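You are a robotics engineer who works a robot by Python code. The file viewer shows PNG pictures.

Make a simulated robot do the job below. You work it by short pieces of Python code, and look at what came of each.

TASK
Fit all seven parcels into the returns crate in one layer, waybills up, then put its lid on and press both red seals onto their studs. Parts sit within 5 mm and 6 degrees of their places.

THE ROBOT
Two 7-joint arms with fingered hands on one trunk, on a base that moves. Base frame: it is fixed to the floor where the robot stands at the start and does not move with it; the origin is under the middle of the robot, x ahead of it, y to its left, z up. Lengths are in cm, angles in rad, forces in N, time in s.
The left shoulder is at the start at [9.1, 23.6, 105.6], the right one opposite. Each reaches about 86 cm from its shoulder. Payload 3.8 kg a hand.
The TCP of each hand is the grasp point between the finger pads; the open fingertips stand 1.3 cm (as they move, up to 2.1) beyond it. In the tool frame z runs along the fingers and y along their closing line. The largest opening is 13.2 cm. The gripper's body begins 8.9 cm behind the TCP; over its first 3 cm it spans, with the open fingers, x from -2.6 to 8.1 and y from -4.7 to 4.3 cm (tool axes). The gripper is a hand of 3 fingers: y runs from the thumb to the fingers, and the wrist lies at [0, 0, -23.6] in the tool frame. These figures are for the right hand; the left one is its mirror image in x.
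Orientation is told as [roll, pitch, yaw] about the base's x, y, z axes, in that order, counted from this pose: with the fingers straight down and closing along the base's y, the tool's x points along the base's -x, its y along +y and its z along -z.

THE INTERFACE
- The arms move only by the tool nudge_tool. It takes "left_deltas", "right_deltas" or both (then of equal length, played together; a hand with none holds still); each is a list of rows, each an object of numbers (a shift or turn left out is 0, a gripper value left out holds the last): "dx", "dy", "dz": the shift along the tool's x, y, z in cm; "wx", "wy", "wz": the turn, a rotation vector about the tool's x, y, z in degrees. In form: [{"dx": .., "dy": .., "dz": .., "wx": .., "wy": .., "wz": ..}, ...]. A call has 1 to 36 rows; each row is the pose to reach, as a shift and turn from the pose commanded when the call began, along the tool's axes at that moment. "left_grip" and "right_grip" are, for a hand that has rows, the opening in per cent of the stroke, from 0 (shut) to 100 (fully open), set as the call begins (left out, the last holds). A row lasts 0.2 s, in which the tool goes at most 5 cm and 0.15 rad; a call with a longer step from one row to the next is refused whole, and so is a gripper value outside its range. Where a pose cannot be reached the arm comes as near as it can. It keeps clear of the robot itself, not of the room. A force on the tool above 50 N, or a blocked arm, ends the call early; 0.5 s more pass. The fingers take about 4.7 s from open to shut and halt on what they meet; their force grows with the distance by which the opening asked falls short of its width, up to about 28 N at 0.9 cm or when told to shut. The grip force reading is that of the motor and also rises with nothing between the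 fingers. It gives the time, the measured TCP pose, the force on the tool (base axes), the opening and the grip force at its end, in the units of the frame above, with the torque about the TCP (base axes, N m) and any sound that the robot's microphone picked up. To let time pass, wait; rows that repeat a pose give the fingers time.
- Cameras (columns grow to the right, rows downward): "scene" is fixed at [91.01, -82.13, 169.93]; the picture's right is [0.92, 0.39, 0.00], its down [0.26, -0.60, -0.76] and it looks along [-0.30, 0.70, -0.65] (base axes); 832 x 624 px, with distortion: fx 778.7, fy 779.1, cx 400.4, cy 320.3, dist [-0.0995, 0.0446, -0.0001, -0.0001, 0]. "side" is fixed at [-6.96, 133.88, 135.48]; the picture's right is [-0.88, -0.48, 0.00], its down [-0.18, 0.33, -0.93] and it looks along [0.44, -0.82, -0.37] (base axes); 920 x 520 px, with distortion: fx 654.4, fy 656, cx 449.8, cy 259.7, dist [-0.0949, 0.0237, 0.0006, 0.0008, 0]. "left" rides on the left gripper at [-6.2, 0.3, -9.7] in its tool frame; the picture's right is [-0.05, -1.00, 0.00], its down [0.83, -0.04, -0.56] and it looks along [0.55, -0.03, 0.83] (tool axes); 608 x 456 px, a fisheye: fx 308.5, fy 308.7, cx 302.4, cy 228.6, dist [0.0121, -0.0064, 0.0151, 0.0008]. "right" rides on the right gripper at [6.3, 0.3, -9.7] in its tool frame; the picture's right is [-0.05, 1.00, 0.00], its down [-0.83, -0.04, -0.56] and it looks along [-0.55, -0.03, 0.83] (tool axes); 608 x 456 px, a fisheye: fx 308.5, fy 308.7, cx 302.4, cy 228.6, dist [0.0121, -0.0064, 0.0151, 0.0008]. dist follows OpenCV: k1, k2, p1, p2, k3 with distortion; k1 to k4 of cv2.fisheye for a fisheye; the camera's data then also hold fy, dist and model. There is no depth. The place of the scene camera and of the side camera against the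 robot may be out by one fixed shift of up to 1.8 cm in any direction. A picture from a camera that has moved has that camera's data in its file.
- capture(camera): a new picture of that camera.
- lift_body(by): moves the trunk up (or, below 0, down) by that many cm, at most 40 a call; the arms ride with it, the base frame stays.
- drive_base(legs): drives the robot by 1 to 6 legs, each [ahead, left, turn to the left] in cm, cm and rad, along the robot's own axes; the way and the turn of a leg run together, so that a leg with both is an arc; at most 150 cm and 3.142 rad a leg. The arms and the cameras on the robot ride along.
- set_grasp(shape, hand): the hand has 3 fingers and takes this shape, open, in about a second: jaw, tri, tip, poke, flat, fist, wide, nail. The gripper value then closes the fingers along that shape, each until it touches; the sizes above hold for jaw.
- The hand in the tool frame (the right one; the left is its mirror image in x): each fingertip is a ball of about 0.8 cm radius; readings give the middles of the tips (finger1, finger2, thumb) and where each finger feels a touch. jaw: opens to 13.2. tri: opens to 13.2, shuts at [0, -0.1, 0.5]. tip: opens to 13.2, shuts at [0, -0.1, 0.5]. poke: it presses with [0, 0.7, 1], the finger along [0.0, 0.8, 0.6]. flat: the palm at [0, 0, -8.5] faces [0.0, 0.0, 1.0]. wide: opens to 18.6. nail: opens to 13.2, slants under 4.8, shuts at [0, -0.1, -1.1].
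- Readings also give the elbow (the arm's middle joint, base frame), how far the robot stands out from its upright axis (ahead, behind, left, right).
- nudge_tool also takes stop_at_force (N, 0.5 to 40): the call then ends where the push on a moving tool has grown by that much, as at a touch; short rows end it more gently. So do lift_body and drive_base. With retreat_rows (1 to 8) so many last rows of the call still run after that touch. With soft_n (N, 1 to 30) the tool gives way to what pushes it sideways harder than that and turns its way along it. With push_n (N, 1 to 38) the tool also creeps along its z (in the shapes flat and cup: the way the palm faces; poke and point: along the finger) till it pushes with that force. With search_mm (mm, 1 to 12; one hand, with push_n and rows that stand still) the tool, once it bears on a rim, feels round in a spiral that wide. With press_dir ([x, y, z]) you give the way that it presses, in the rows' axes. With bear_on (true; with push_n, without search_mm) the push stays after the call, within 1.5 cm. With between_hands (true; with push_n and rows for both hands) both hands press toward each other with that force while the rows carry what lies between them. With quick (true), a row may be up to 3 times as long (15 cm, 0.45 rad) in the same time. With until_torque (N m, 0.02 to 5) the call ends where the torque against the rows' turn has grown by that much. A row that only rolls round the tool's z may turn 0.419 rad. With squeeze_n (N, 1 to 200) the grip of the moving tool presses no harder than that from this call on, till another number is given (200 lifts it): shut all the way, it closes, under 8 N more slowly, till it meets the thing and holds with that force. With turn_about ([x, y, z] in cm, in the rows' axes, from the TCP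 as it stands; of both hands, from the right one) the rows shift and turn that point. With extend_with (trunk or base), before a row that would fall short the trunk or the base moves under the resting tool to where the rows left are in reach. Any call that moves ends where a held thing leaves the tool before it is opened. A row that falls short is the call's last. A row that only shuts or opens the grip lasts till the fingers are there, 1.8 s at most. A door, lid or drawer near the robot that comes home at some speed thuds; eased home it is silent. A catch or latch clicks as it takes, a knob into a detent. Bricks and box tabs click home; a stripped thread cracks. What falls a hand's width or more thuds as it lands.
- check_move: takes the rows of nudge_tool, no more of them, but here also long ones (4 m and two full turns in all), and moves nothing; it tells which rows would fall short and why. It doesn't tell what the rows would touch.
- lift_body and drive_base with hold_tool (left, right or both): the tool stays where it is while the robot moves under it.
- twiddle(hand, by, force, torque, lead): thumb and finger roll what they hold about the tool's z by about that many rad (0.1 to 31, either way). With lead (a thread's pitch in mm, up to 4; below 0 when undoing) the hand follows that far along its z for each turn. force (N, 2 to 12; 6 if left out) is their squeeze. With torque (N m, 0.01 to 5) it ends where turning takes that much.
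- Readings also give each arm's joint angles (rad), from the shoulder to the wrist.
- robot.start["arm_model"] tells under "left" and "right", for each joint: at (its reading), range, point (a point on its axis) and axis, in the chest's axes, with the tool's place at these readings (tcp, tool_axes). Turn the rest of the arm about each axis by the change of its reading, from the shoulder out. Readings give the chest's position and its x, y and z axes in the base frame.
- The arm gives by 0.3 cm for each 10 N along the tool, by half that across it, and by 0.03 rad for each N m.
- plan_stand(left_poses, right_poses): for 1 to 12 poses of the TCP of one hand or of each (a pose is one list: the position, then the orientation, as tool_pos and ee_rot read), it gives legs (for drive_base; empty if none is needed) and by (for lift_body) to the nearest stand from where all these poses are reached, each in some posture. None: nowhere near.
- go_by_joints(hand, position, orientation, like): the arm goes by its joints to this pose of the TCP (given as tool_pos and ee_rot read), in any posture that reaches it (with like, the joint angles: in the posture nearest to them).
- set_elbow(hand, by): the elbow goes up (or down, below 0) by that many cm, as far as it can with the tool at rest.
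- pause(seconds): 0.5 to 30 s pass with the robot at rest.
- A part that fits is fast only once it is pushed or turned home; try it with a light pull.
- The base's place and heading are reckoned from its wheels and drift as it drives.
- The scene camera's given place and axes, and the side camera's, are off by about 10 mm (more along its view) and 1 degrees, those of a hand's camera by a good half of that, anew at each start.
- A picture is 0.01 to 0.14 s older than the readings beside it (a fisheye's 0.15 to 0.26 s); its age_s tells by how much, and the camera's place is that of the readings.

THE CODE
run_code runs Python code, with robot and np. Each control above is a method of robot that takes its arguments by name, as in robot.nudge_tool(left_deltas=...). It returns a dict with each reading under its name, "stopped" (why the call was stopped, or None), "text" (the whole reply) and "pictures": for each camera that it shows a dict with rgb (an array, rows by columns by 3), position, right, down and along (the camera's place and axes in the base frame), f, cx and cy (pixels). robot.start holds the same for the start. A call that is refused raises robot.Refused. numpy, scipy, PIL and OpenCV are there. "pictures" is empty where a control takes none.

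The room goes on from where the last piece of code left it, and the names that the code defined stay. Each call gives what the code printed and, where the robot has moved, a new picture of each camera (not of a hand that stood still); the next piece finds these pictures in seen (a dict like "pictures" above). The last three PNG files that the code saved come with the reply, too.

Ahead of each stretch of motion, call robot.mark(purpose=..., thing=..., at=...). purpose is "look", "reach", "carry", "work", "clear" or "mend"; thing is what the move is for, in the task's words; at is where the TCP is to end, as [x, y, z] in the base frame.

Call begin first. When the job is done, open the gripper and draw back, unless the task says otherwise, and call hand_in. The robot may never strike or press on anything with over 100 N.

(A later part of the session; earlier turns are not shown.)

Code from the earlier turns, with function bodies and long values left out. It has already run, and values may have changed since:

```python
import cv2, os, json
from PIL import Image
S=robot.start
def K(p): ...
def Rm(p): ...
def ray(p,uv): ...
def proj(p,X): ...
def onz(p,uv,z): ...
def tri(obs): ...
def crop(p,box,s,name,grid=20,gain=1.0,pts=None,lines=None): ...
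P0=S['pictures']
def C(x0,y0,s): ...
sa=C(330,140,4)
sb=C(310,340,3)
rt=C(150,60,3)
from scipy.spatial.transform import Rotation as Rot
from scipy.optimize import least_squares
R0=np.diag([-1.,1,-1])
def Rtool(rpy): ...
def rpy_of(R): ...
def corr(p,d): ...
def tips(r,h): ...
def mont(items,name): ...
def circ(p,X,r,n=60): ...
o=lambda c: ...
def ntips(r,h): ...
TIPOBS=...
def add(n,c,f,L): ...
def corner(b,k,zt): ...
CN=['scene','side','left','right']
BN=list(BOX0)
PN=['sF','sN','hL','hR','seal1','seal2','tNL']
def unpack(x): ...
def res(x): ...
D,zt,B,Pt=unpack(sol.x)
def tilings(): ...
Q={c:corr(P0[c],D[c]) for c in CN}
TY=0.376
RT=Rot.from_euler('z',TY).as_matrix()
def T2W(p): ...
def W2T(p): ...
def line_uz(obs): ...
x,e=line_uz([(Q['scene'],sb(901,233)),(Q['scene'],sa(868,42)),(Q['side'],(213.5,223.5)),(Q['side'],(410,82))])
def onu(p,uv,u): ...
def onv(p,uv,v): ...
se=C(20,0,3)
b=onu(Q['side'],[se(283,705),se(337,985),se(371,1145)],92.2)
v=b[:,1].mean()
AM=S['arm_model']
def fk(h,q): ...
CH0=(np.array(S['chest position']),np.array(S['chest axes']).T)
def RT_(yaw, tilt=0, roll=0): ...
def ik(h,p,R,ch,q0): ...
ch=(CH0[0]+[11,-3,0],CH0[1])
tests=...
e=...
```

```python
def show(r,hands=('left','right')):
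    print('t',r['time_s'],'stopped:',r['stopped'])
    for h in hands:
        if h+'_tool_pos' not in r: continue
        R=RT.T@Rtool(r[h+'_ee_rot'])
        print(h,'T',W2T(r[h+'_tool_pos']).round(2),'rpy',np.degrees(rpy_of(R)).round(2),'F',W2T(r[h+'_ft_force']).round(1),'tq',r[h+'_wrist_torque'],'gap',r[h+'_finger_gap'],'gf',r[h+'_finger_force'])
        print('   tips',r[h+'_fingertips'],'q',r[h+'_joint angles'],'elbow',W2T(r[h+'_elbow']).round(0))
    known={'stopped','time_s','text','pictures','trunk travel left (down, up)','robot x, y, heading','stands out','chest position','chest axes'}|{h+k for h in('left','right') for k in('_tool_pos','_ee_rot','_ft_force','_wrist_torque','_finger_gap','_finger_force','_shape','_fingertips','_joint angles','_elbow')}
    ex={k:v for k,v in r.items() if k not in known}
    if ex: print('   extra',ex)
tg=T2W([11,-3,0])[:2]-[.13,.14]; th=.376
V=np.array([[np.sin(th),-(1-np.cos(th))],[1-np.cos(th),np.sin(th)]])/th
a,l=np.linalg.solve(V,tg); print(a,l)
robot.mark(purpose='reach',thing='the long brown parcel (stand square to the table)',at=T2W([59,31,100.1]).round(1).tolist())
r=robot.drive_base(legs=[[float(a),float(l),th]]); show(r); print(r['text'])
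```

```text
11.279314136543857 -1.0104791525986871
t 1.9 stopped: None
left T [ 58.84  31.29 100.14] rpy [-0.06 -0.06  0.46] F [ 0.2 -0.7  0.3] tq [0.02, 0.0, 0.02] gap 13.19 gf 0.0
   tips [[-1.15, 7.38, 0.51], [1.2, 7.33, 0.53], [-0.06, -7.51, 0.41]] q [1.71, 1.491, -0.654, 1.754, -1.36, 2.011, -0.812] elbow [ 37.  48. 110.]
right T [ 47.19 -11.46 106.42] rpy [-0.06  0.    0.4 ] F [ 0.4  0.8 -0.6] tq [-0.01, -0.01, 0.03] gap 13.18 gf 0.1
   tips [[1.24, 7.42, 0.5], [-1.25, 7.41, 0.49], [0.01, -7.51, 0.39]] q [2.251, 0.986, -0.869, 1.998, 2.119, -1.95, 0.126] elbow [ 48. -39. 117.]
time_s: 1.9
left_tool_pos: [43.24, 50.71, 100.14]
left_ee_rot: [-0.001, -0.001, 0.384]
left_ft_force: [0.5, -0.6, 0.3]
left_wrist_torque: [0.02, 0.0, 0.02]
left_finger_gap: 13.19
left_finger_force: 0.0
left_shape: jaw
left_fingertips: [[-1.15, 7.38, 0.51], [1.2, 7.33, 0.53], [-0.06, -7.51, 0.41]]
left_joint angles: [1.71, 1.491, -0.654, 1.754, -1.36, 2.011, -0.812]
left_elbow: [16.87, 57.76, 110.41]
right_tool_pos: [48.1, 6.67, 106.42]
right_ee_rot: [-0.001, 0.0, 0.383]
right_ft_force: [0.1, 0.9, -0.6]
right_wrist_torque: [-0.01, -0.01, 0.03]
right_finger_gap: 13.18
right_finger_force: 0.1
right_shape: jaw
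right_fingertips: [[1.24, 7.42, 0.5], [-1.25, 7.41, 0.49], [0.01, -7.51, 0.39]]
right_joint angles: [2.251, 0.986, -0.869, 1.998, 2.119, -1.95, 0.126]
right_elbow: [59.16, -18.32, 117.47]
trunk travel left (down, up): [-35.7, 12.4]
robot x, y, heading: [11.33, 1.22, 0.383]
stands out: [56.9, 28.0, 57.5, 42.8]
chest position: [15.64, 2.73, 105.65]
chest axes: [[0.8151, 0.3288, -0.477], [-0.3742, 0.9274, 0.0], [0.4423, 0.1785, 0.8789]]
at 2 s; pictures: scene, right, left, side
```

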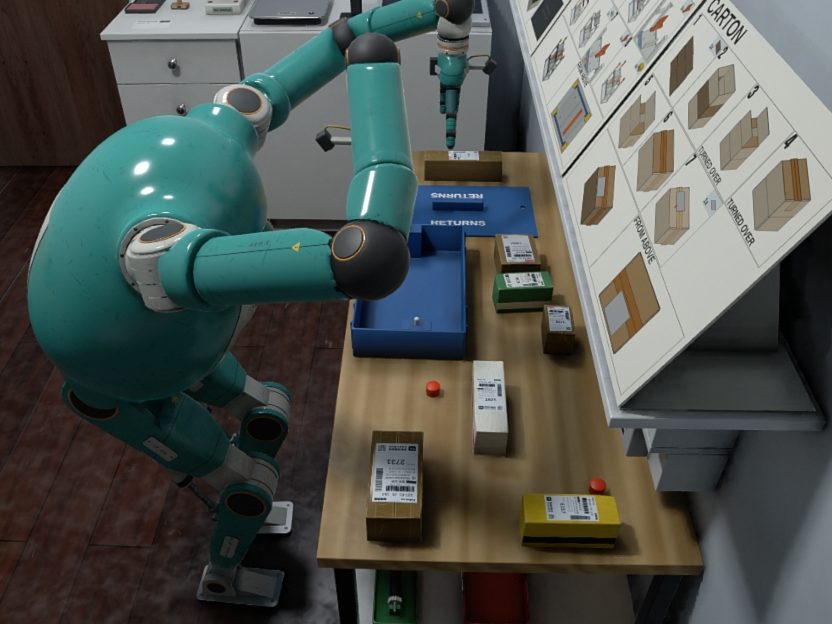

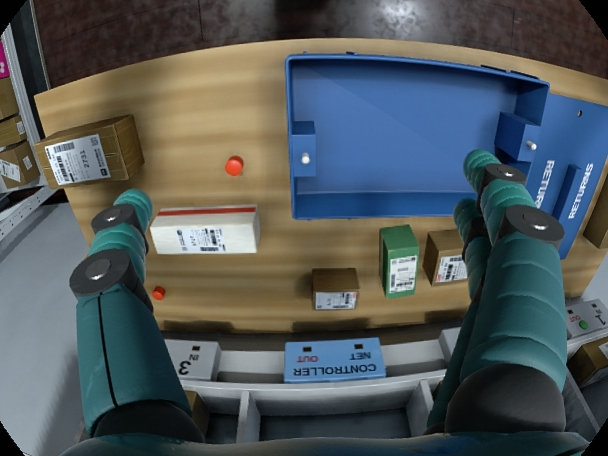

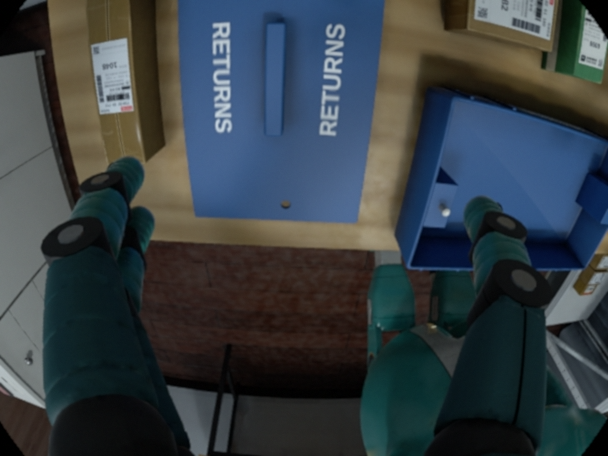

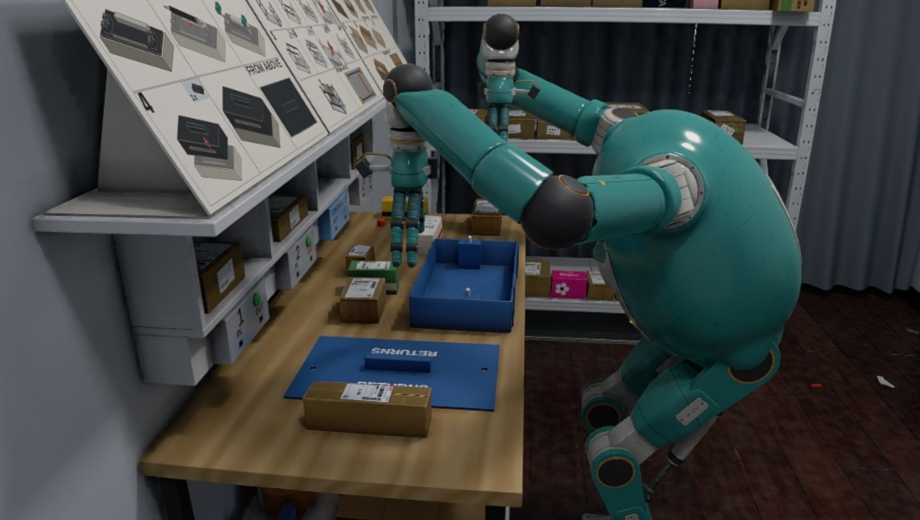

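```python
from scipy.ndimage import map_coordinates, gaussian_filter
import copy
PR={}; PRI={}
def setp(n,v,s=None):
    PR[n]=np.array(v,float); PRI[n]=(np.array(v,float),np.broadcast_to(np.array(10. if s is None else s,float),np.shape(v)).copy())
for c in CN:
    f=1.5 if c in('scene','side') else .6
    setp('cam_'+c,np.zeros(6),[f]*3+[.0175*min(f,1)]*3); PR['cam_'+c]=D[c].copy()
setp('drift',np.zeros(3),[.5,.5,.01]); setp('zt',[zt])
for n in BN:
    setp('size_'+n,B[n][3:],.5); setp(n+'0',np.r_[W2T([B[n][0],B[n][1],0])[:2],B[n][2]-TY],[2,2,.2])
setp('size_lid',[32.8,19.9,.3],[.5,.5,.1]); setp('cin',[.3,.3,2.45,13.1,1.3],[.1,.1,.3,.3,.1]); setp('handle',[10.5,1.6,2.0],.5)
def picT(p):
    q=dict(p)
    for k in('position','right','down','along'): q[k]=W2T(p[k])
    return q
def toolT(r,h): return W2T(r[h+'_tool_pos']),RT.T@Rtool(r[h+'_ee_rot'])
Rz=lambda a:np.array([[np.cos(a),-np.sin(a),0],[np.sin(a),np.cos(a),0],[0,0,1.]])
IMS={}
STATE={n:n+'0' for n in BN}
def addims(tag,pics,r,epoch=1,cams=None):
    for c,p in pics.items():
        if cams and c not in cams: continue
        k=tag+'_'+c; IMS[k]=dict(p=picT(p),c=c,r={a:b for a,b in r.items() if a!='pictures'},ep=epoch,st=dict(STATE),obs={},key=k)
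        if c in('left','right'): setp('img_'+k,np.zeros(6),[.06]*3+[.002]*3)
def undrift(X,P): return (X-[11,-3,0])@Rz(P['drift'][2]).T+[11+P['drift'][0],-3+P['drift'][1],0]
def cam(im,P=None):
    P=P or PR; q=corr(im['p'],P['cam_'+im['c']])
    if im['c'] in('left','right'):
        d=P['img_'+im['key']]; t=W2T(im['r'][im['c']+'_tool_pos']); R=Rot.from_rotvec(d[3:]).as_matrix()
        pos=t+d[:3]+R@(q['position']-t)
        if im['ep']==0: pos=undrift(pos,P); R=Rz(P['drift'][2])@R
        q['position']=pos
        for k in('right','down','along'): q[k]=R@q[k]
    return q
def opose(inst,P=None):
    P=P or PR; v=P[inst]
    if len(v)==6: return v[:3],Rot.from_euler('zyx',v[3:][::-1]).as_matrix()
    return np.array([v[0],v[1],P['zt'][0]+(P['cin'][1] if '_in' in inst else 0)]),Rz(v[2])
def oboxes(n,P):
    a,b,h=P['size_'+n]; a/=2; b/=2
    if n=='crate':
        t,fl_,pw,pv,po=P['cin']
        return [([-a,-b,0],[-a+t,b,h]),([a-t,-b,0],[a,b,h]),([-a,-b,0],[a,-b+t,h]),([-a,b-t,0],[a,b,h]),([-po-pw,pv,0],[-po+pw,b,h]),([po-pw,-b,0],[po+pw,-pv,h]),([-a,-b,0],[a,b,fl_])]
    if n=='lid':
        l,w,hh=P['handle']; return [([-a,-b,0],[a,b,h]),([-l/2,-w/2,0],[l/2,w/2,h+hh])]
    return [([-a,-b,0],[a,b,h])]
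def rect(x0,y0,x1,y1,z): return [[[x0,y0,z],[x1,y0,z]],[[x1,y0,z],[x1,y1,z]],[[x1,y1,z],[x0,y1,z]],[[x0,y1,z],[x0,y0,z]]]
def verts(x0,y0,x1,y1,z0,z1): return [[[x,y,z0],[x,y,z1]] for x,y in((x0,y0),(x1,y0),(x1,y1),(x0,y1))]
def oedges(n,P):
    a,b,h=P['size_'+n]; a/=2; b/=2
    if n=='lid':
        l,w,hh=P['handle']; return np.array(rect(-a,-b,a,b,h)+rect(-a,-b,a,b,0)+rect(-l/2,-w/2,l/2,w/2,h+hh))
    E=rect(-a,-b,a,b,h)+rect(-a,-b,a,b,0)+verts(-a,-b,a,b,0,h)
    if n=='crate':
        t,fl_,pw,pv,po=P['cin']
        E+=rect(-a+t,-b+t,a-t,b-t,h)+rect(-a+t,-b+t,a-t,b-t,fl_)
        for s in(1,-1):
            x0,x1,y0,y1=s*(-po-pw),s*(-po+pw),s*pv,s*(b-t)
            r_=rect(x0,y0,x1,y1,h); E+=[r_[0],r_[1],r_[3]]+verts(x0,y0,x1,y1,fl_,h)[:2]+[rect(x0,y0,x1,y1,fl_)[0]]
    return np.array(E)
def caps(im):
    r=im['r']; out=[]
    for h in('left','right'):
        t,R=toolT(r,h); el=W2T(r[h+'_elbow']); L=lambda x:t+R@np.array(x,float); sx=1 if h=='right' else -1
        cp=np.array(r['chest position']); sh=W2T(cp+np.array(r['chest axes']).T@[4,-23.6*sx,2.5])
        if h!=im['c']: out+=[(sh,el,5.6),(el,L([0,0,-23.6]),4.8),(L([0,0,-23.6]),L([0,0,-11]),4.2),(L([0,-2,-11]),L([0,2,-11]),3.2),(L([0,0,-11]),L([7*sx,0,-10.6]),2.)]
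        for tp in r[h+'_fingertips']:
            tp=np.array(tp); sg=np.sign(tp[1]); b0=np.array([tp[0],3.2*sg,-8.7]); k=tp-[0,0,1.9]; m=(b0*.42+k*.58); d=np.linalg.norm(k-b0); m[1]+=sg*np.sqrt(max(8.45**2-d*d,0))/2
            out+=[(L(b0),L(m),1.35),(L(m),L(k),1.25),(L(k),L(tp),1.02)]
    if im['ep']==0: out=[(undrift(a,PR),undrift(b,PR),c) for a,b,c in out]
    return out
def visible(im,q,X):
    o=q['position']; vis=np.ones(len(X),bool)
    for n,inst in im['st'].items():
        t,R=opose(inst); ol=(o-t)@R; d=(X-t)@R-ol; d[np.abs(d)<1e-9]=1e-9
        for lo,hi in oboxes(n,PR):
            t0=(np.array(lo)+.02-ol)/d; t1=(np.array(hi)-.02-ol)/d
            a=np.minimum(t0,t1).max(1); b=np.maximum(t0,t1).min(1); vis&=~((a<b)&(a<1)&(b>0))
    d=X-o; L=np.linalg.norm(d,axis=1); d=d/L[:,None]
    for a,b,rr in caps(im):
        c=a+np.linspace(0,1,14)[:,None]*(b-a)-o; s=np.clip(d@c.T,0,L[:,None])
        vis&=((c**2).sum(1)[None]-2*s*(d@c.T)+s*s).min(1)>rr*rr
    return vis
def samples(im,n,step=3):
    q=cam(im); t,R=opose(im['st'][n]); E=oedges(n,PR)@R.T+t; I=[];Sx=[]
    for i,(a,b) in enumerate(E):
        L=np.linalg.norm(b-a); pl=np.linalg.norm(np.diff(proj(q,[a,b]),axis=0)); m=int(min(pl/step,40))
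        if m<2: continue
        e=min(.45/L,.25); I+=[i]*m; Sx+=list(np.linspace(e,1-e,m))
    I=np.array(I,int); Sx=np.array(Sx)
    if len(I)==0: return I,Sx,np.zeros((0,2)),np.zeros((0,2))
    X=E[I,0]+Sx[:,None]*(E[I,1]-E[I,0]); uv=proj(q,X); tg=proj(q,X+.001*(E[I,1]-E[I,0]))-uv; tg/=np.linalg.norm(tg,axis=1,keepdims=True)
    H,W_=q['rgb'].shape[:2]; ok=(uv[:,0]>4)&(uv[:,0]<W_-5)&(uv[:,1]>4)&(uv[:,1]<H-5)&((X-q['position'])@q['along']>1)
    if q['model']=='fisheye': ok&=(np.hypot(uv[:,0]-q['cx'],uv[:,1]-q['cy'])<345)&(uv[:,1]<428)
    ok&=visible(im,q,X)
    return I[ok],Sx[ok],uv[ok],np.c_[-tg[:,1],tg[:,0]][ok]
def detect(im,names=None,rad=3,thr=5):
    if 'g' not in im: im['g']=gaussian_filter(im['p']['rgb'].astype(float),(.5,.5,0))
    g=im['g']; al={n:samples(im,n) for n in im['st']}
    aU=np.concatenate([v[2] for v in al.values()]); aN=np.concatenate([v[3] for v in al.values()]); aI=np.concatenate([v[0]+100*j for j,v in enumerate(al.values())])
    for j,n in enumerate(al):
        if names and n not in names: continue
        I,Sx,uv,nr=al[n]
        if len(I)==0: im['obs'].pop(n,None); continue
        o=np.arange(-rad-1,rad+1.01,.25); tg=np.c_[nr[:,1],-nr[:,0]]; pf=0
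        for w in(-1,0,1):
            P_=uv[:,None]+o[None,:,None]*nr[:,None]+w*tg[:,None]
            pf=pf+np.stack([map_coordinates(g[...,c],[P_[...,1],P_[...,0]],order=1,mode='nearest') for c in range(3)],-1)/3
        gr=pf[:,4:]-pf[:,:-4]; oo=o[2:-2]; mu=gr.mean(-1,keepdims=True); G=np.sqrt(mu[...,0]**2+2*((gr-mu)**2).mean(-1))
        pk=(G[:,1:-1]>=G[:,:-2])&(G[:,1:-1]>G[:,2:]); sc=np.where(pk,np.sqrt(G[:,1:-1])*np.exp(-.5*(oo[1:-1]/(rad*.8))**2),0); k=sc.argmax(1)+1; a=np.arange(len(I))
        y0,y1,y2=G[a,k-1],G[a,k],G[a,k+1]; off=oo[k]+.25*.5*(y0-y2)/np.minimum(y0-2*y1+y2,-1e-6)
        dd=aU[None]-uv[:,None]; near=(np.abs((dd*nr[:,None]).sum(-1))<2.2)&(np.abs((dd*tg[:,None]).sum(-1))<5)&(np.abs(nr@aN.T)>.9)&(aI[None]!=(I+100*j)[:,None])
        ok=(sc.max(1)>0)&(y1>thr); wt=np.minimum(1,y1/12)*np.where(near.any(1),.3,1)
        cnt=np.bincount(I[ok],minlength=I.max()+1)[I]; wt=wt*np.sqrt(np.minimum(1,5/np.maximum(cnt,1)))
        im['obs'][n]=(I[ok],Sx[ok],(uv+off[:,None]*nr)[ok],nr[ok],wt[ok])
def imres(im,P,names=None,raw=False):
    q=cam(im,P); out=[np.zeros(0)]
    for n,(I,Sx,uv,nr,wt) in im['obs'].items():
        if (names and n not in names) or len(I)==0: continue
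        t,R=opose(im['st'][n],P); E=oedges(n,P)@R.T+t
        e=((proj(q,E[I,0]+Sx[:,None]*(E[I,1]-E[I,0]))-uv)*nr).sum(1)
        out.append(e if raw else np.sign(e)*.7*np.sqrt(np.log1p((e/.7)**2))*wt/.5)
    if not raw:
        for h,uv,s in im.get('tips',[]):
            X=W2T(ntips(im['r'],h)); X=undrift(X,P) if im['ep']==0 else X
            if h==im['c']: out.append(((proj(corr(im['p'],P['cam_'+h]),W2T(ntips(im['r'],h)))-uv)/s).ravel())
            else: out.append(((proj(q,X)-uv)/s).ravel())
    return np.concatenate(out)
def solve(keys,free,names=None,it=6):
    idx={}; o=0
    for n in free: idx[n]=slice(o,o+len(PR[n])); o+=len(PR[n])
    for _ in range(it):
        H=np.zeros((o,o)); g=np.zeros(o)
        for n in free: m,s=PRI[n]; H[idx[n],idx[n]]+=np.diag(1/s**2); g[idx[n]]+=(PR[n]-m)/s**2
        for k in keys:
            im=IMS[k]; r0=imres(im,PR,names); J=np.zeros((len(r0),o))
            ob=[n for n in im['obs'] if not names or n in names]
            dep={'cam_'+im['c'],'img_'+k,'zt','cin','handle','drift'}|{im['st'][n] for n in ob}|{'size_'+n for n in ob}
            for n in free:
                if n not in dep: continue
                for j in range(len(PR[n])):
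                    PR[n][j]+=1e-5; J[:,idx[n].start+j]=(imres(im,PR,names)-r0)/1e-5; PR[n][j]-=1e-5
            H+=J.T@J; g+=J.T@r0
        dx=-np.linalg.solve(H,g)*.6
        for n in free: PR[n]+=dx[idx[n]]
    sd_=np.sqrt(np.diag(np.linalg.inv(H))); return {n:sd_[idx[n]] for n in free}
def overlay(k,box=None,s=2,name='a.png',gain=1.3,names=None):
    im=IMS[k]; H,W_=im['p']['rgb'].shape[:2]; box=box or (0,0,W_,H); crop(im['p'],box,s,name,grid=0,gain=gain); a=np.array(Image.open(name))
    for n in names or im['st']:
        for u,v in samples(im,n,2.5)[2]: cv2.circle(a,(int(round((u-box[0]+.5)*s-.5)),int(round((v-box[1]+.5)*s-.5))),1,(255,0,255),-1)
    Image.fromarray(a).save(name)
addims('s',P0,S,0); addims('d',seen,r)
for c,h,uv,s in TIPOBS: IMS['s_'+c].setdefault('tips',[]).append((h,np.array(uv),s))
overlay('d_right',name='a.png'); overlay('d_left',name='b.png')
```

```text
at 2 s; pictures: a.png, b.png
```

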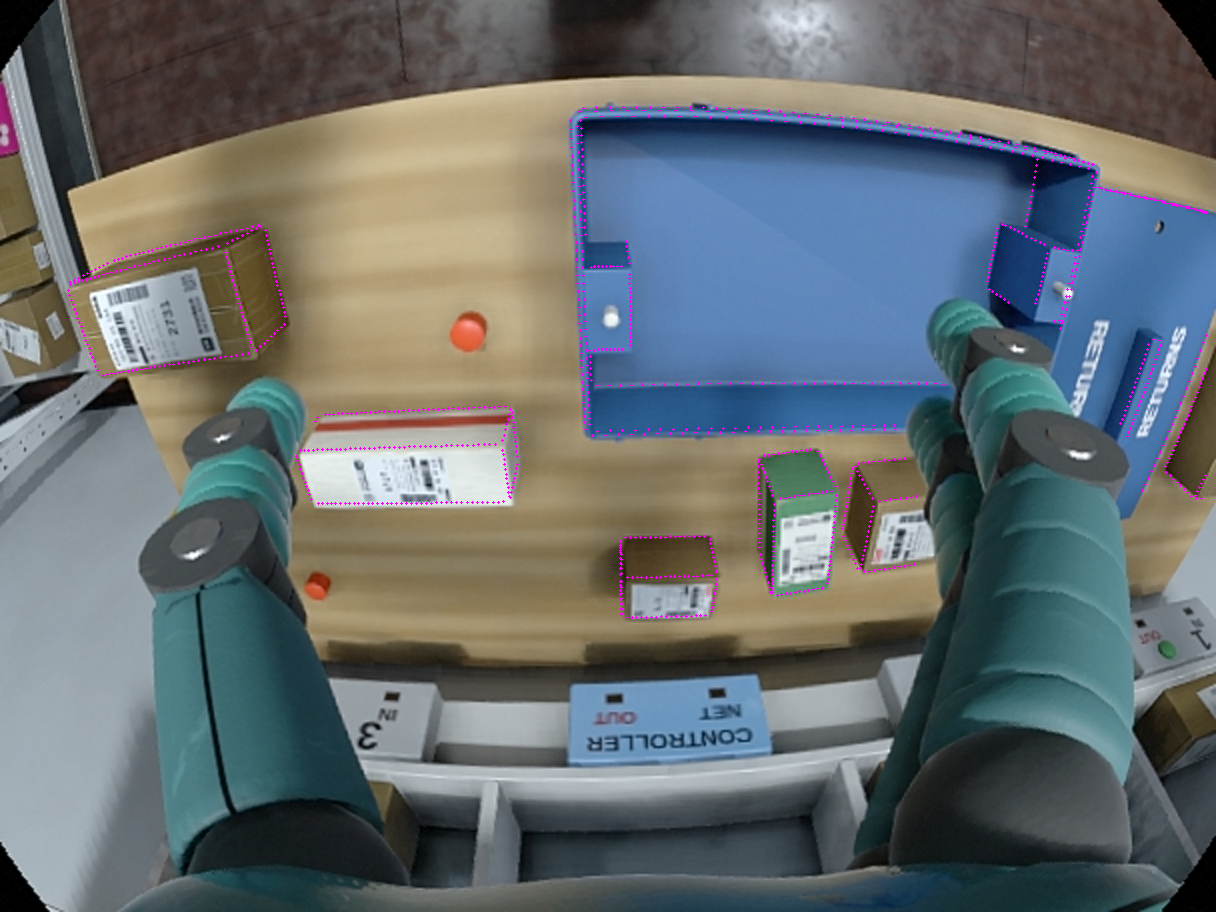

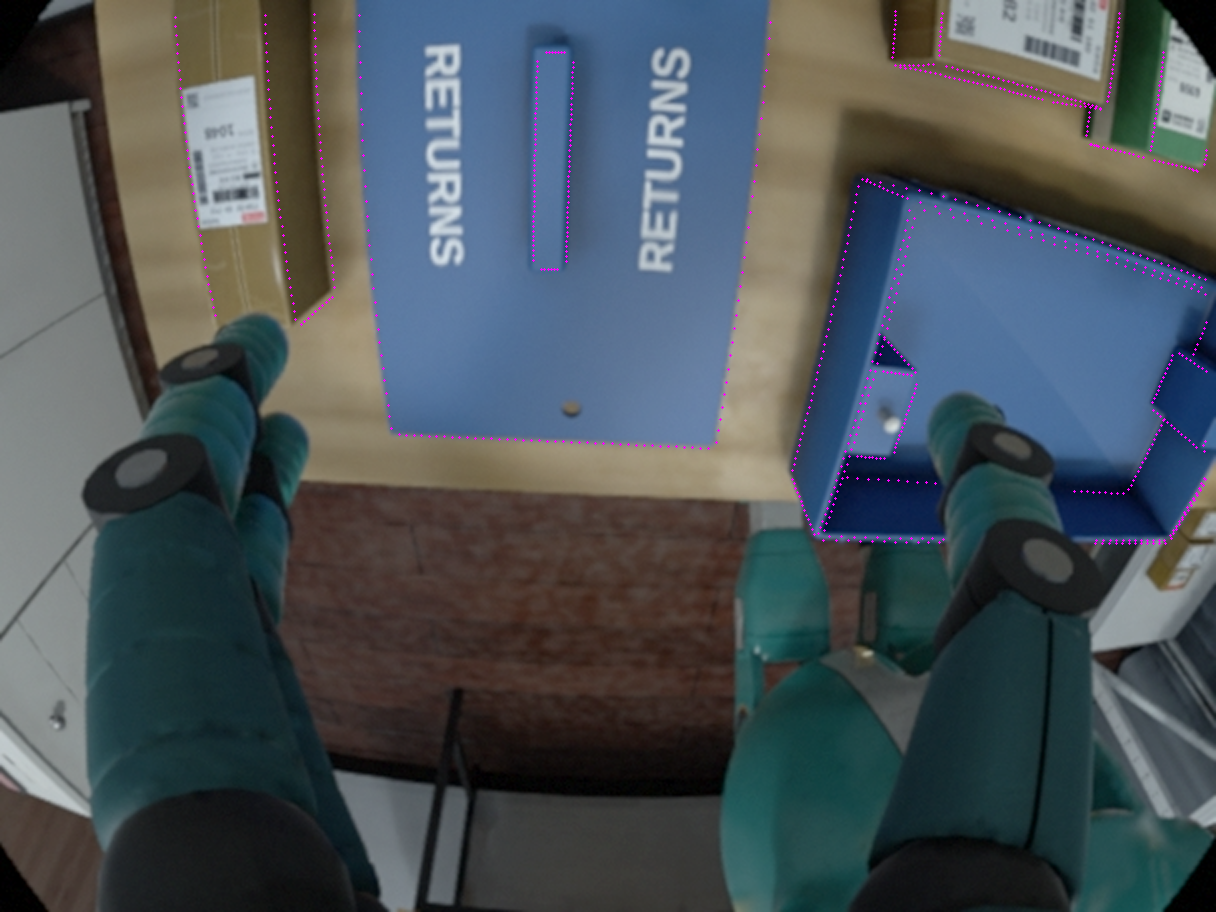

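```python
import time
t0=time.time()
keys=['s_scene','s_side','s_left','s_right','d_left','d_right','d_side']
for rad in(3.5,2.5,2):
    for k in keys: detect(IMS[k],rad=rad)
    sdv=solve(keys,list(PR),it=6)
print(time.time()-t0)
for n in PR: print(n,PR[n],sdv[n])
for k in keys:
    e=imres(IMS[k],PR,raw=True); print(k,len(e),np.median(np.abs(e)).round(2))
overlay('d_right',(270,40,608,320),4,name='a.png'); overlay('s_left',(220,0,608,280),3,name='b.png')
```

```text
7.125601053237915
cam_scene [ 0.679  0.653 -0.203 -0.004  0.012  0.004] [0.271 0.121 0.268 0.001 0.002 0.002]
cam_side [ 0.982  0.195 -0.025 -0.006 -0.002 -0.007] [0.25  0.103 0.255 0.001 0.002 0.001]
cam_left [-0.058  0.511  0.084 -0.004  0.009 -0.003] [0.055 0.042 0.053 0.002 0.002 0.002]
cam_right [-0.244  0.859 -0.113  0.005 -0.008 -0.001] [0.054 0.044 0.056 0.002 0.002 0.002]
drift [ 0.231 -0.079  0.004] [0.066 0.095 0.002]
zt [78.09] [0.068]
size_crate [19.096 32.111  6.469] [0.039 0.056 0.026]
crate0 [52.441  2.891 -0.014] [0.059 0.057 0.002]
size_lid [32.987 20.018  0.401] [0.07  0.05  0.023]
lid0 [61.416 34.338  0.005] [0.074 0.073 0.002]
size_A [17.752  4.756  5.28 ] [0.049 0.036 0.024]
A0 [62.883 49.413  0.003] [0.092 0.094 0.003]
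size_B [ 7.413 10.041  5.171] [0.034 0.033 0.024]
B0 [72.398 13.029  0.061] [0.068 0.07  0.004]
size_G [9.998 4.775 5.613] [0.038 0.034 0.026]
G0 [72.697  2.409  0.1  ] [0.074 0.072 0.005]
size_Sm [4.722 7.299 4.861] [0.038 0.052 0.029]
Sm0 [78.088 -7.56  -0.043] [0.091 0.081 0.007]
size_W [ 4.76  15.154  5.223] [0.03  0.041 0.026]
W0 [ 65.229 -26.239  -0.011] [0.101 0.084 0.003]
size_Y [12.467  4.744  5.54 ] [0.043 0.041 0.034]
Y0 [ 75.003 -47.452  -0.002] [0.147 0.119 0.005]
size_Bg [ 7.451 15.185  5.423] [0.029 0.045 0.033]
Bg0 [ 51.398 -41.991   0.009] [0.117 0.107 0.003]
cin [ 0.325  0.41   2.491 13.139  1.325] [0.014 0.025 0.009 0.023 0.014]
handle [10.681  1.619  2.262] [0.052 0.033 0.027]
img_s_right [-0.017  0.038  0.025  0.001  0.001  0.001] [0.048 0.051 0.045 0.001 0.002 0.002]
img_s_left [ 0.007 -0.03  -0.017  0.001  0.     0.001] [0.047 0.051 0.04  0.002 0.002 0.002]
img_d_right [ 0.034  0.002 -0.011  0.    -0.    -0.   ] [0.054 0.052 0.042 0.001 0.002 0.002]
img_d_left [-0.038 -0.001  0.059 -0.    -0.    -0.   ] [0.054 0.052 0.041 0.001 0.002 0.002]
s_scene 1193 0.29
s_side 920 0.25
s_left 763 0.27
s_right 819 0.28
d_left 778 0.3
d_right 1035 0.23
d_side 925 0.27
at 2 s; pictures: a.png, b.png
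```

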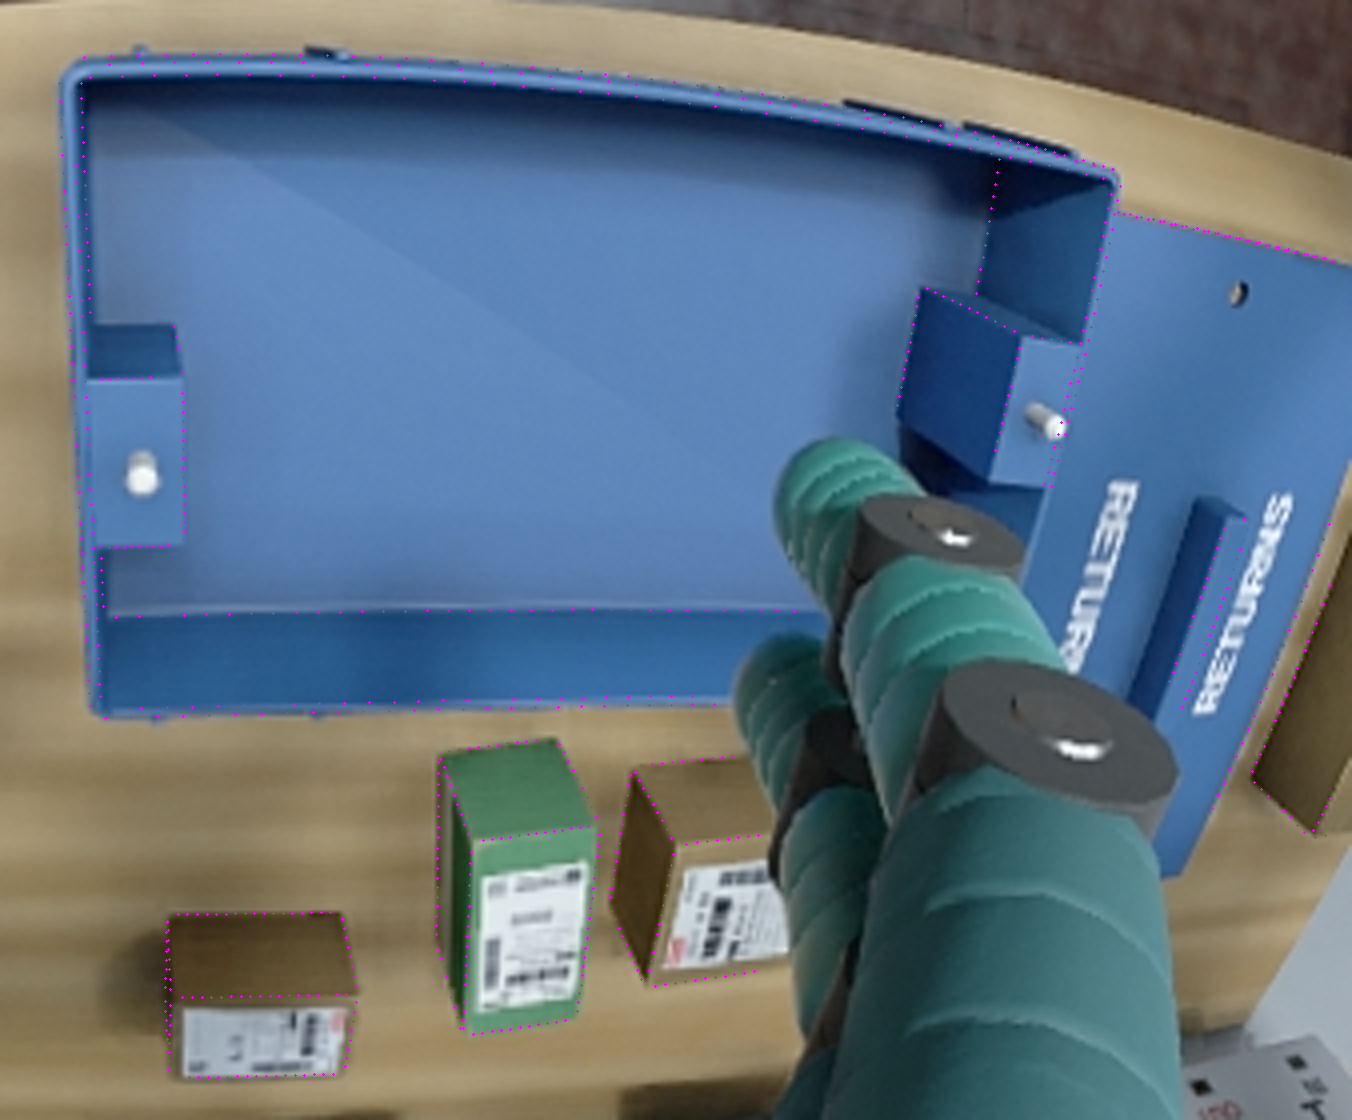

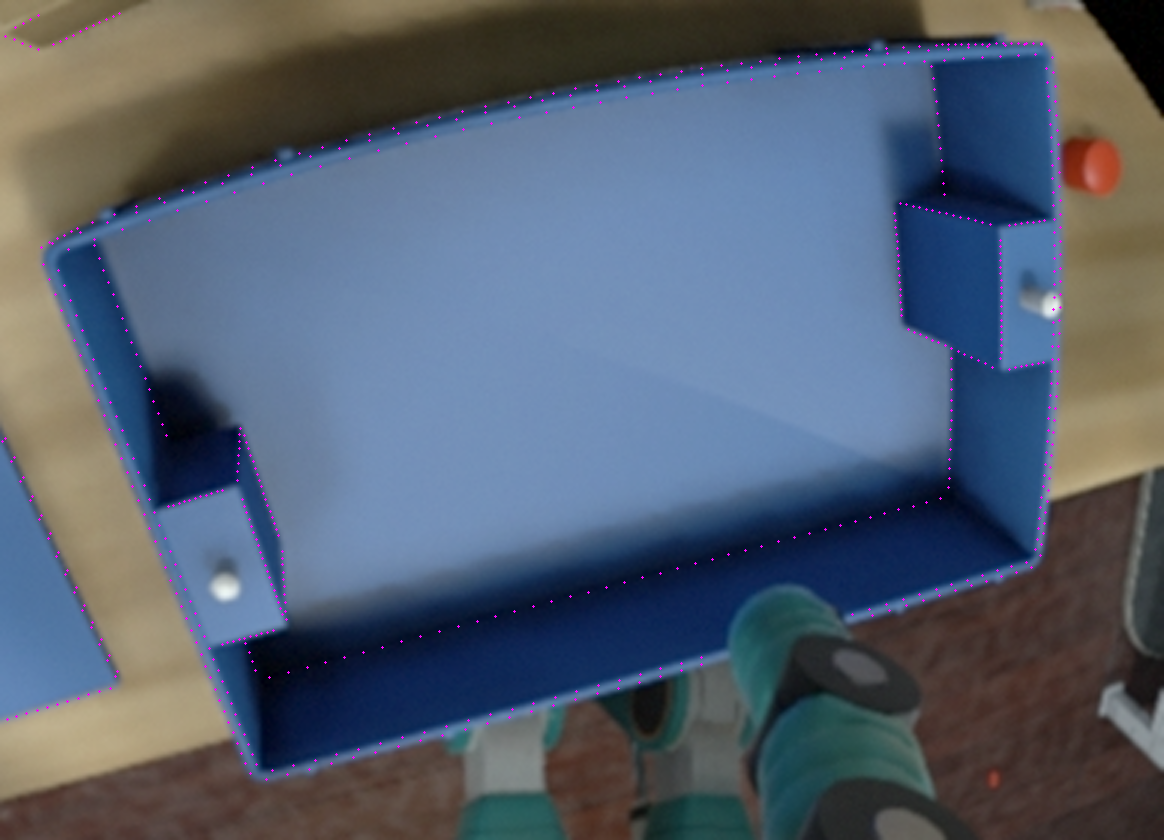

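```python
LAST=r
CMD={h:toolT(r,h) for h in('left','right')}
def path(start,wps,v=4.2,w=.135,blend=3.,acc=2.5,n=None):
    P=[np.array(start[0],float)]+[np.array(a[0],float) for a in wps]; Rs=[start[1]]+[a[1] for a in wps]
    DP=[];DQ=[]
    for i in range(len(P)-1):
        rv=Rot.from_matrix(Rs[i+1]@Rs[i].T).as_rotvec(); m=max(2,int(np.ceil(max(np.linalg.norm(P[i+1]-P[i]),np.linalg.norm(rv)*v/w)/.1)))
        s=np.arange(m)/m; DP.append(P[i]+s[:,None]*(P[i+1]-P[i])); DQ.append((Rot.from_rotvec(s[:,None]*rv)*Rot.from_matrix(Rs[i])).as_quat())
    DP=np.vstack(DP+[P[-1]]); DQ=np.vstack(DQ+[Rot.from_matrix(Rs[-1]).as_quat()])
    for i in range(1,len(DQ)):
        if DQ[i]@DQ[i-1]<0: DQ[i]*=-1
    Z=np.c_[DP,DQ]; k=int(blend/.1); N=len(Z); cs=np.vstack([np.zeros(7),np.cumsum(Z,0)]); i=np.arange(N); kk=np.minimum(k,np.minimum(i,N-1-i))
    Z=(cs[i+kk+1]-cs[i-kk])/(2*kk+1)[:,None]; Rq=Rot.from_quat(Z[:,3:])
    c=np.r_[0,np.cumsum(np.maximum(np.linalg.norm(np.diff(Z[:,:3],axis=0),axis=1)/v,(Rq[1:]*Rq[:-1].inv()).magnitude()/w)+1e-9)]
    n=n or int(np.ceil(c[-1]+min(acc-1,c[-1])))
    j=np.arange(n); sp=np.minimum(1,np.minimum(j+1,n-j)/acc); s=np.cumsum(sp)/sp.sum()*c[-1]
    Zs=np.array([np.interp(s,c,Z[:,a]) for a in range(7)]).T
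    return [(z[:3],Rot.from_quat(z[3:]).as_matrix()) for z in Zs]
def rows(start,poses):
    out=[]
    for p,R in poses:
        d=start[1].T@(p-start[0]); w=np.degrees(Rot.from_matrix(start[1].T@R).as_rotvec())
        out.append(dict(zip(('dx','dy','dz','wx','wy','wz'),map(float,np.r_[d,w]))))
    return out
def play(ps,grips=None,quiet=False,**kw):
    global LAST
    a={h+'_deltas':rows(CMD[h],p) for h,p in ps.items()}
    for h,g in (grips or {}).items():
        if g is not None: a[h+'_grip']=float(np.clip(g/13.2*100,0,100))
    off={h:(CMD[h][0]-toolT(LAST,h)[0],CMD[h][1]@toolT(LAST,h)[1].T) for h in ps}
    r=robot.nudge_tool(**a,**kw); LAST=r
    for h,p in ps.items():
        if r['stopped'] or 'push_n' in kw or 'soft_n' in kw: CMD[h]=toolT(r,h)
        else: CMD[h]=p[-1]
    if not quiet:
        show(r,list(ps))
        for h in ps: t,R=toolT(r,h); print('   err',(t-ps[h][-1][0]).round(2),np.degrees(Rot.from_matrix(R@ps[h][-1][1].T).as_rotvec()).round(2))
    return r
def go(h,wps,gap=None,v=4.2,w=.135,blend=3.,n=None,acc=2.5,**kw): return play({h:path(CMD[h],wps,v,w,blend,acc,n)},{h:gap},**kw)
def chk(h,wps,**k):
    p=path(CMD[h],wps,**k); print(len(p),robot.check_move(**{h+'_deltas':rows(CMD[h],p)})['text']); return p
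def mark(pu,th,p): robot.mark(purpose=pu,thing=th,at=T2W(p).round(1).tolist())
def top(n): t,R=opose(STATE[n]); return t+R@[0,0,PR['size_'+n][2]]
def yawd(n): return np.degrees(PR[STATE[n]][-1])
pA=top('A'); RA=RT_(yawd('A'))
wp=[(pA+[0,0,7],RA),(pA+[0,0,4.2],RA)]
chk('left',wp)
mark('reach','the long brown parcel',pA+[0,0,-.2])
r=go('left',wp,gap=7.2,v=3)
```

```text
8 every row is in reach
left fingertips at the last pose, as now bent (base frame): [[38.7, 76.4, 87.0], [36.4, 75.5, 87.0], [43.1, 62.1, 87.1]]
t 4.3 stopped: None
left T [62.9  49.46 87.55] rpy [-0.17 -0.06  0.46] F [0.2 0.1 0.6] tq [0.03, 0.03, 0.0] gap 7.16 gf 0.1
   tips [[-1.23, 4.38, 0.56], [1.24, 4.39, 0.48], [0.06, -4.49, 0.38]] q [1.466, 1.628, -0.88, 1.34, -1.463, 1.63, -1.45] elbow [ 33.  50. 109.]
   extra {"left joints allow a turn about the tool's z of": [1.396, -4.363]}
   err [ 0.02  0.04 -0.02] [-0.17 -0.06  0.27]
at 4 s; pictures: scene, left, side
```

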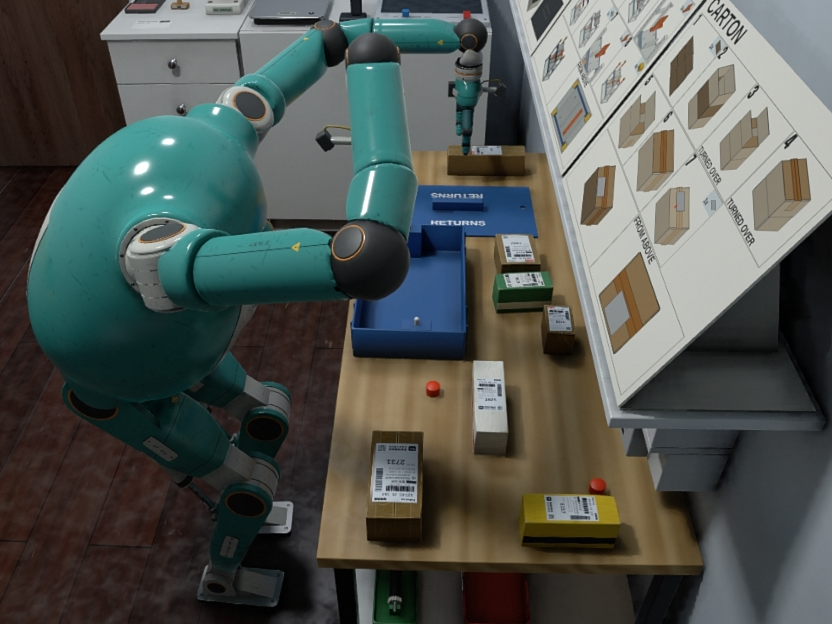

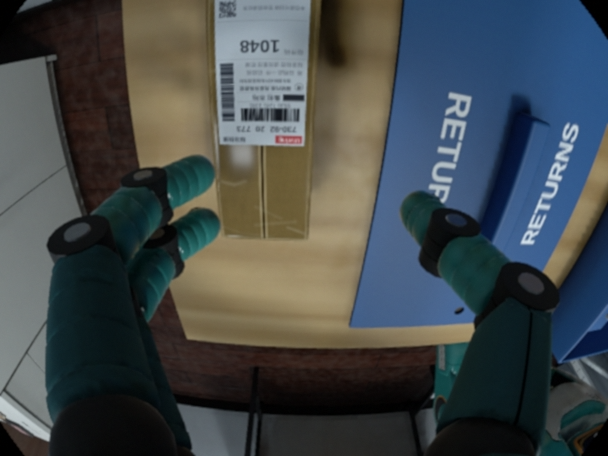

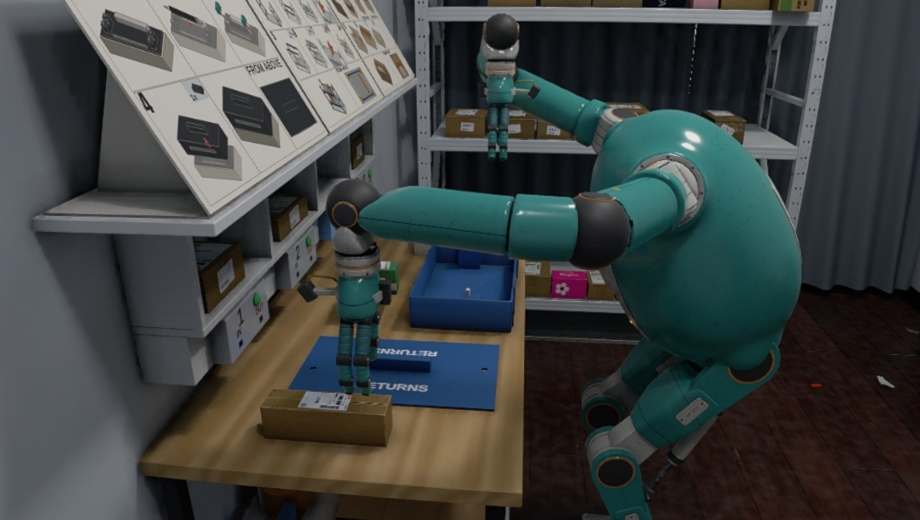

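```python
STATE['A']='A1'
addims('a1',seen,r)
q=cam(IMS['a1_side']); c=onz(q,[(262,407),(390,414.5),(392,396),(273,390.5)],PR['zt'][0]+5.28); print(c)
setp('A1',np.r_[c.mean(0)[:2],0],[2,2,.2])
q=cam(IMS['a1_left']); c=onz(q,[(222,237),(308,240)],PR['zt'][0]+5.28); print(c)
PR['A1'][:2]=c.mean(0)[:2]+[8.88,0]
ks=['a1_left','a1_side','a1_scene']
for rad in(4,3,2):
    for k in ks: detect(IMS[k],rad=rad)
    sdv=solve(ks,['A1','img_a1_left'])
print(PR['A1'],sdv,PR['img_a1_left'])
def stat(ks):
    for k in ks: print(k,{n:(len(IMS[k]['obs'][n][0]),float(np.median(np.abs(imres(IMS[k],PR,[n],raw=True))).round(2))) for n in IMS[k]['obs'] if len(IMS[k]['obs'][n][0])})
stat(ks)
overlay('a1_left',name='a.png'); overlay('a1_side',(240,260,520,460),4,name='b.png')
```

```text
[[76.666 54.607 83.37 ]
 [58.587 54.202 83.37 ]
 [59.19  49.753 83.37 ]
 [76.63  50.402 83.37 ]]
[[58.613 54.011 83.37 ]
 [58.698 49.11  83.37 ]]
[67.545 51.922  0.038] {'A1': array([0.031, 0.027, 0.003]), 'img_a1_left': array([0.026, 0.024, 0.031, 0.001, 0.001, 0.001])} [-0.078  0.135  0.001  0.001 -0.002 -0.001]
a1_left {'crate': (90, 0.44), 'lid': (149, 0.32), 'A': (66, 0.6)}
a1_side {'crate': (232, 0.41), 'lid': (163, 0.2), 'A': (120, 0.94), 'G': (25, 0.26), 'W': (6, 0.52)}
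a1_scene {'crate': (300, 0.39), 'lid': (97, 0.18), 'A': (84, 0.2), 'B': (64, 0.25), 'G': (87, 0.24), 'Sm': (61, 0.43), 'W': (117, 0.33), 'Y': (137, 0.24), 'Bg': (110, 0.29)}
at 4 s; pictures: a.png, b.png
```

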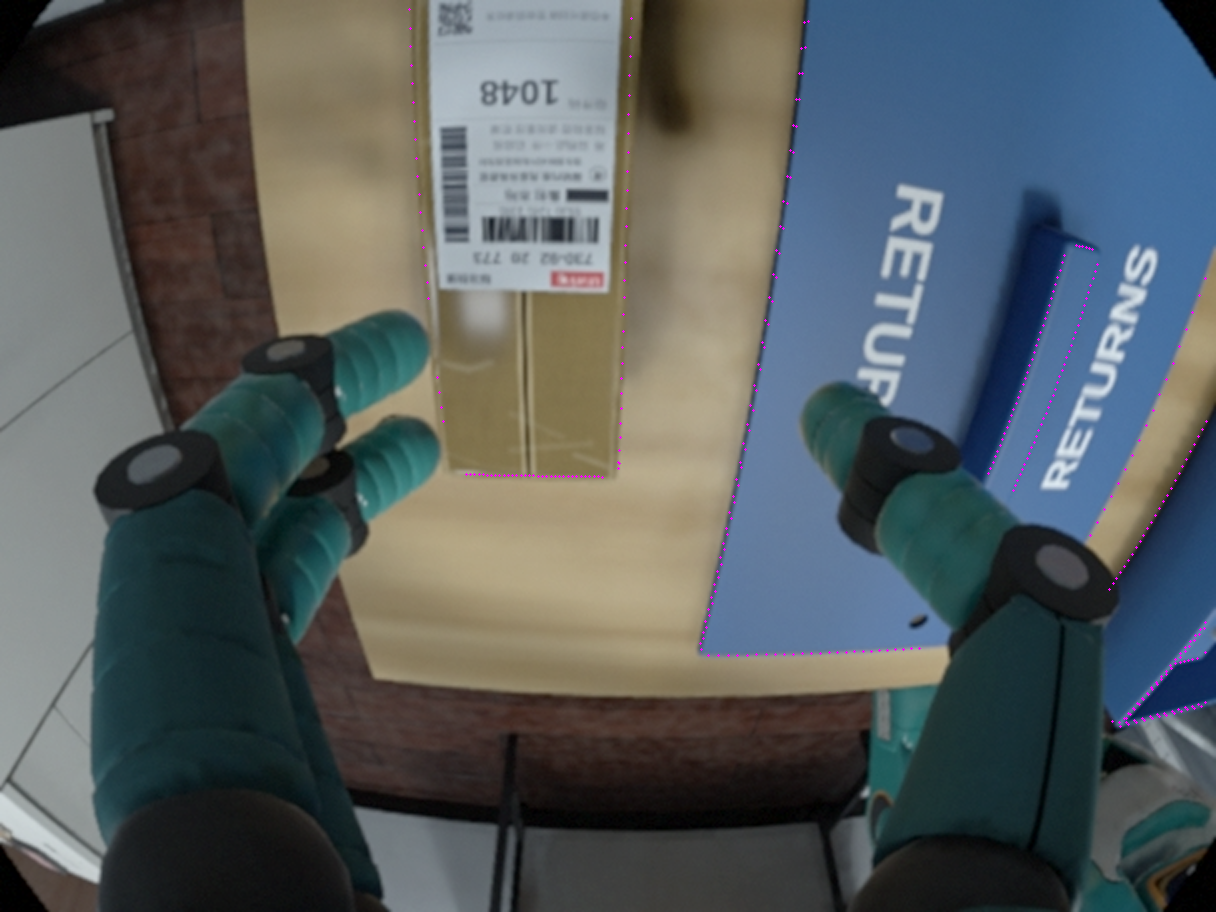

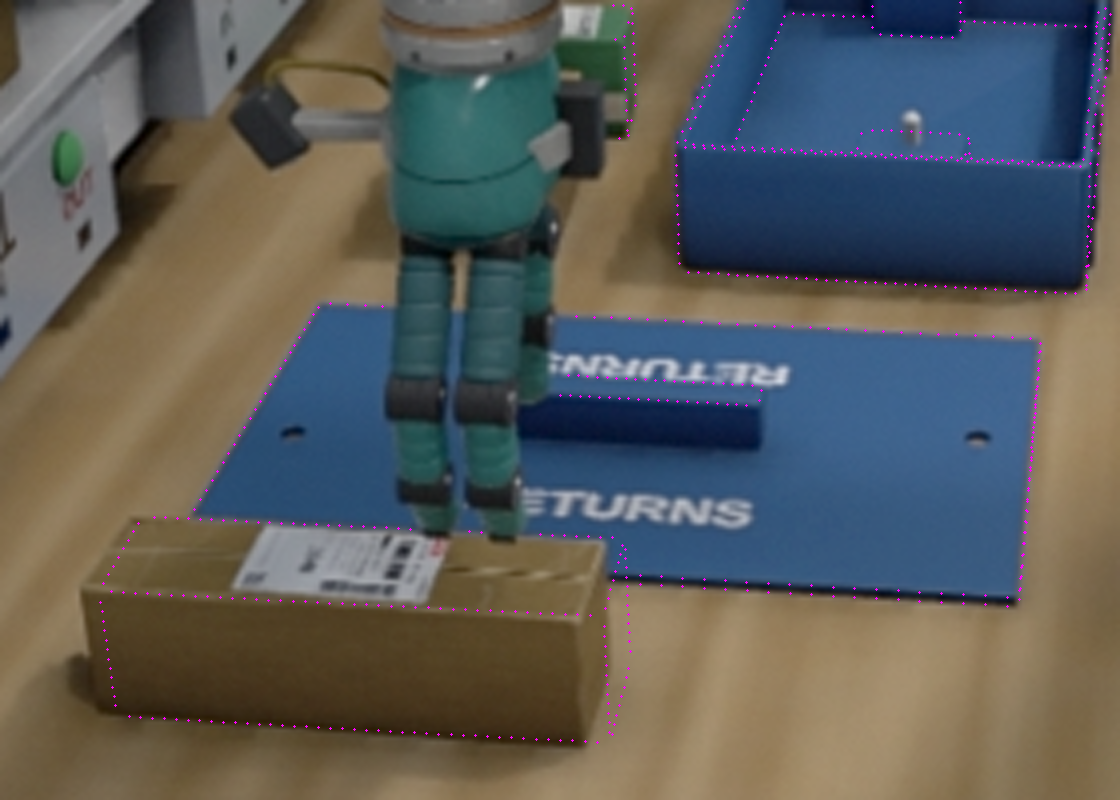

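```python
def snap(cams):
    global LAST
    out={}
    for c in cams:
        r_=robot.capture(camera=c); out[c]=r_['pictures'][c]
    return out,r_
time.sleep(.5)
pics,rc=snap(['scene','side','left']); print(rc['text'])
for k in ks: IMS.pop(k)
addims('a1',pics,LAST)
overlay('a1_left',name='a.png'); overlay('a1_side',(240,260,520,460),4,name='b.png')
```

```text
taken
at 5 s; pictures: a.png, b.png
```

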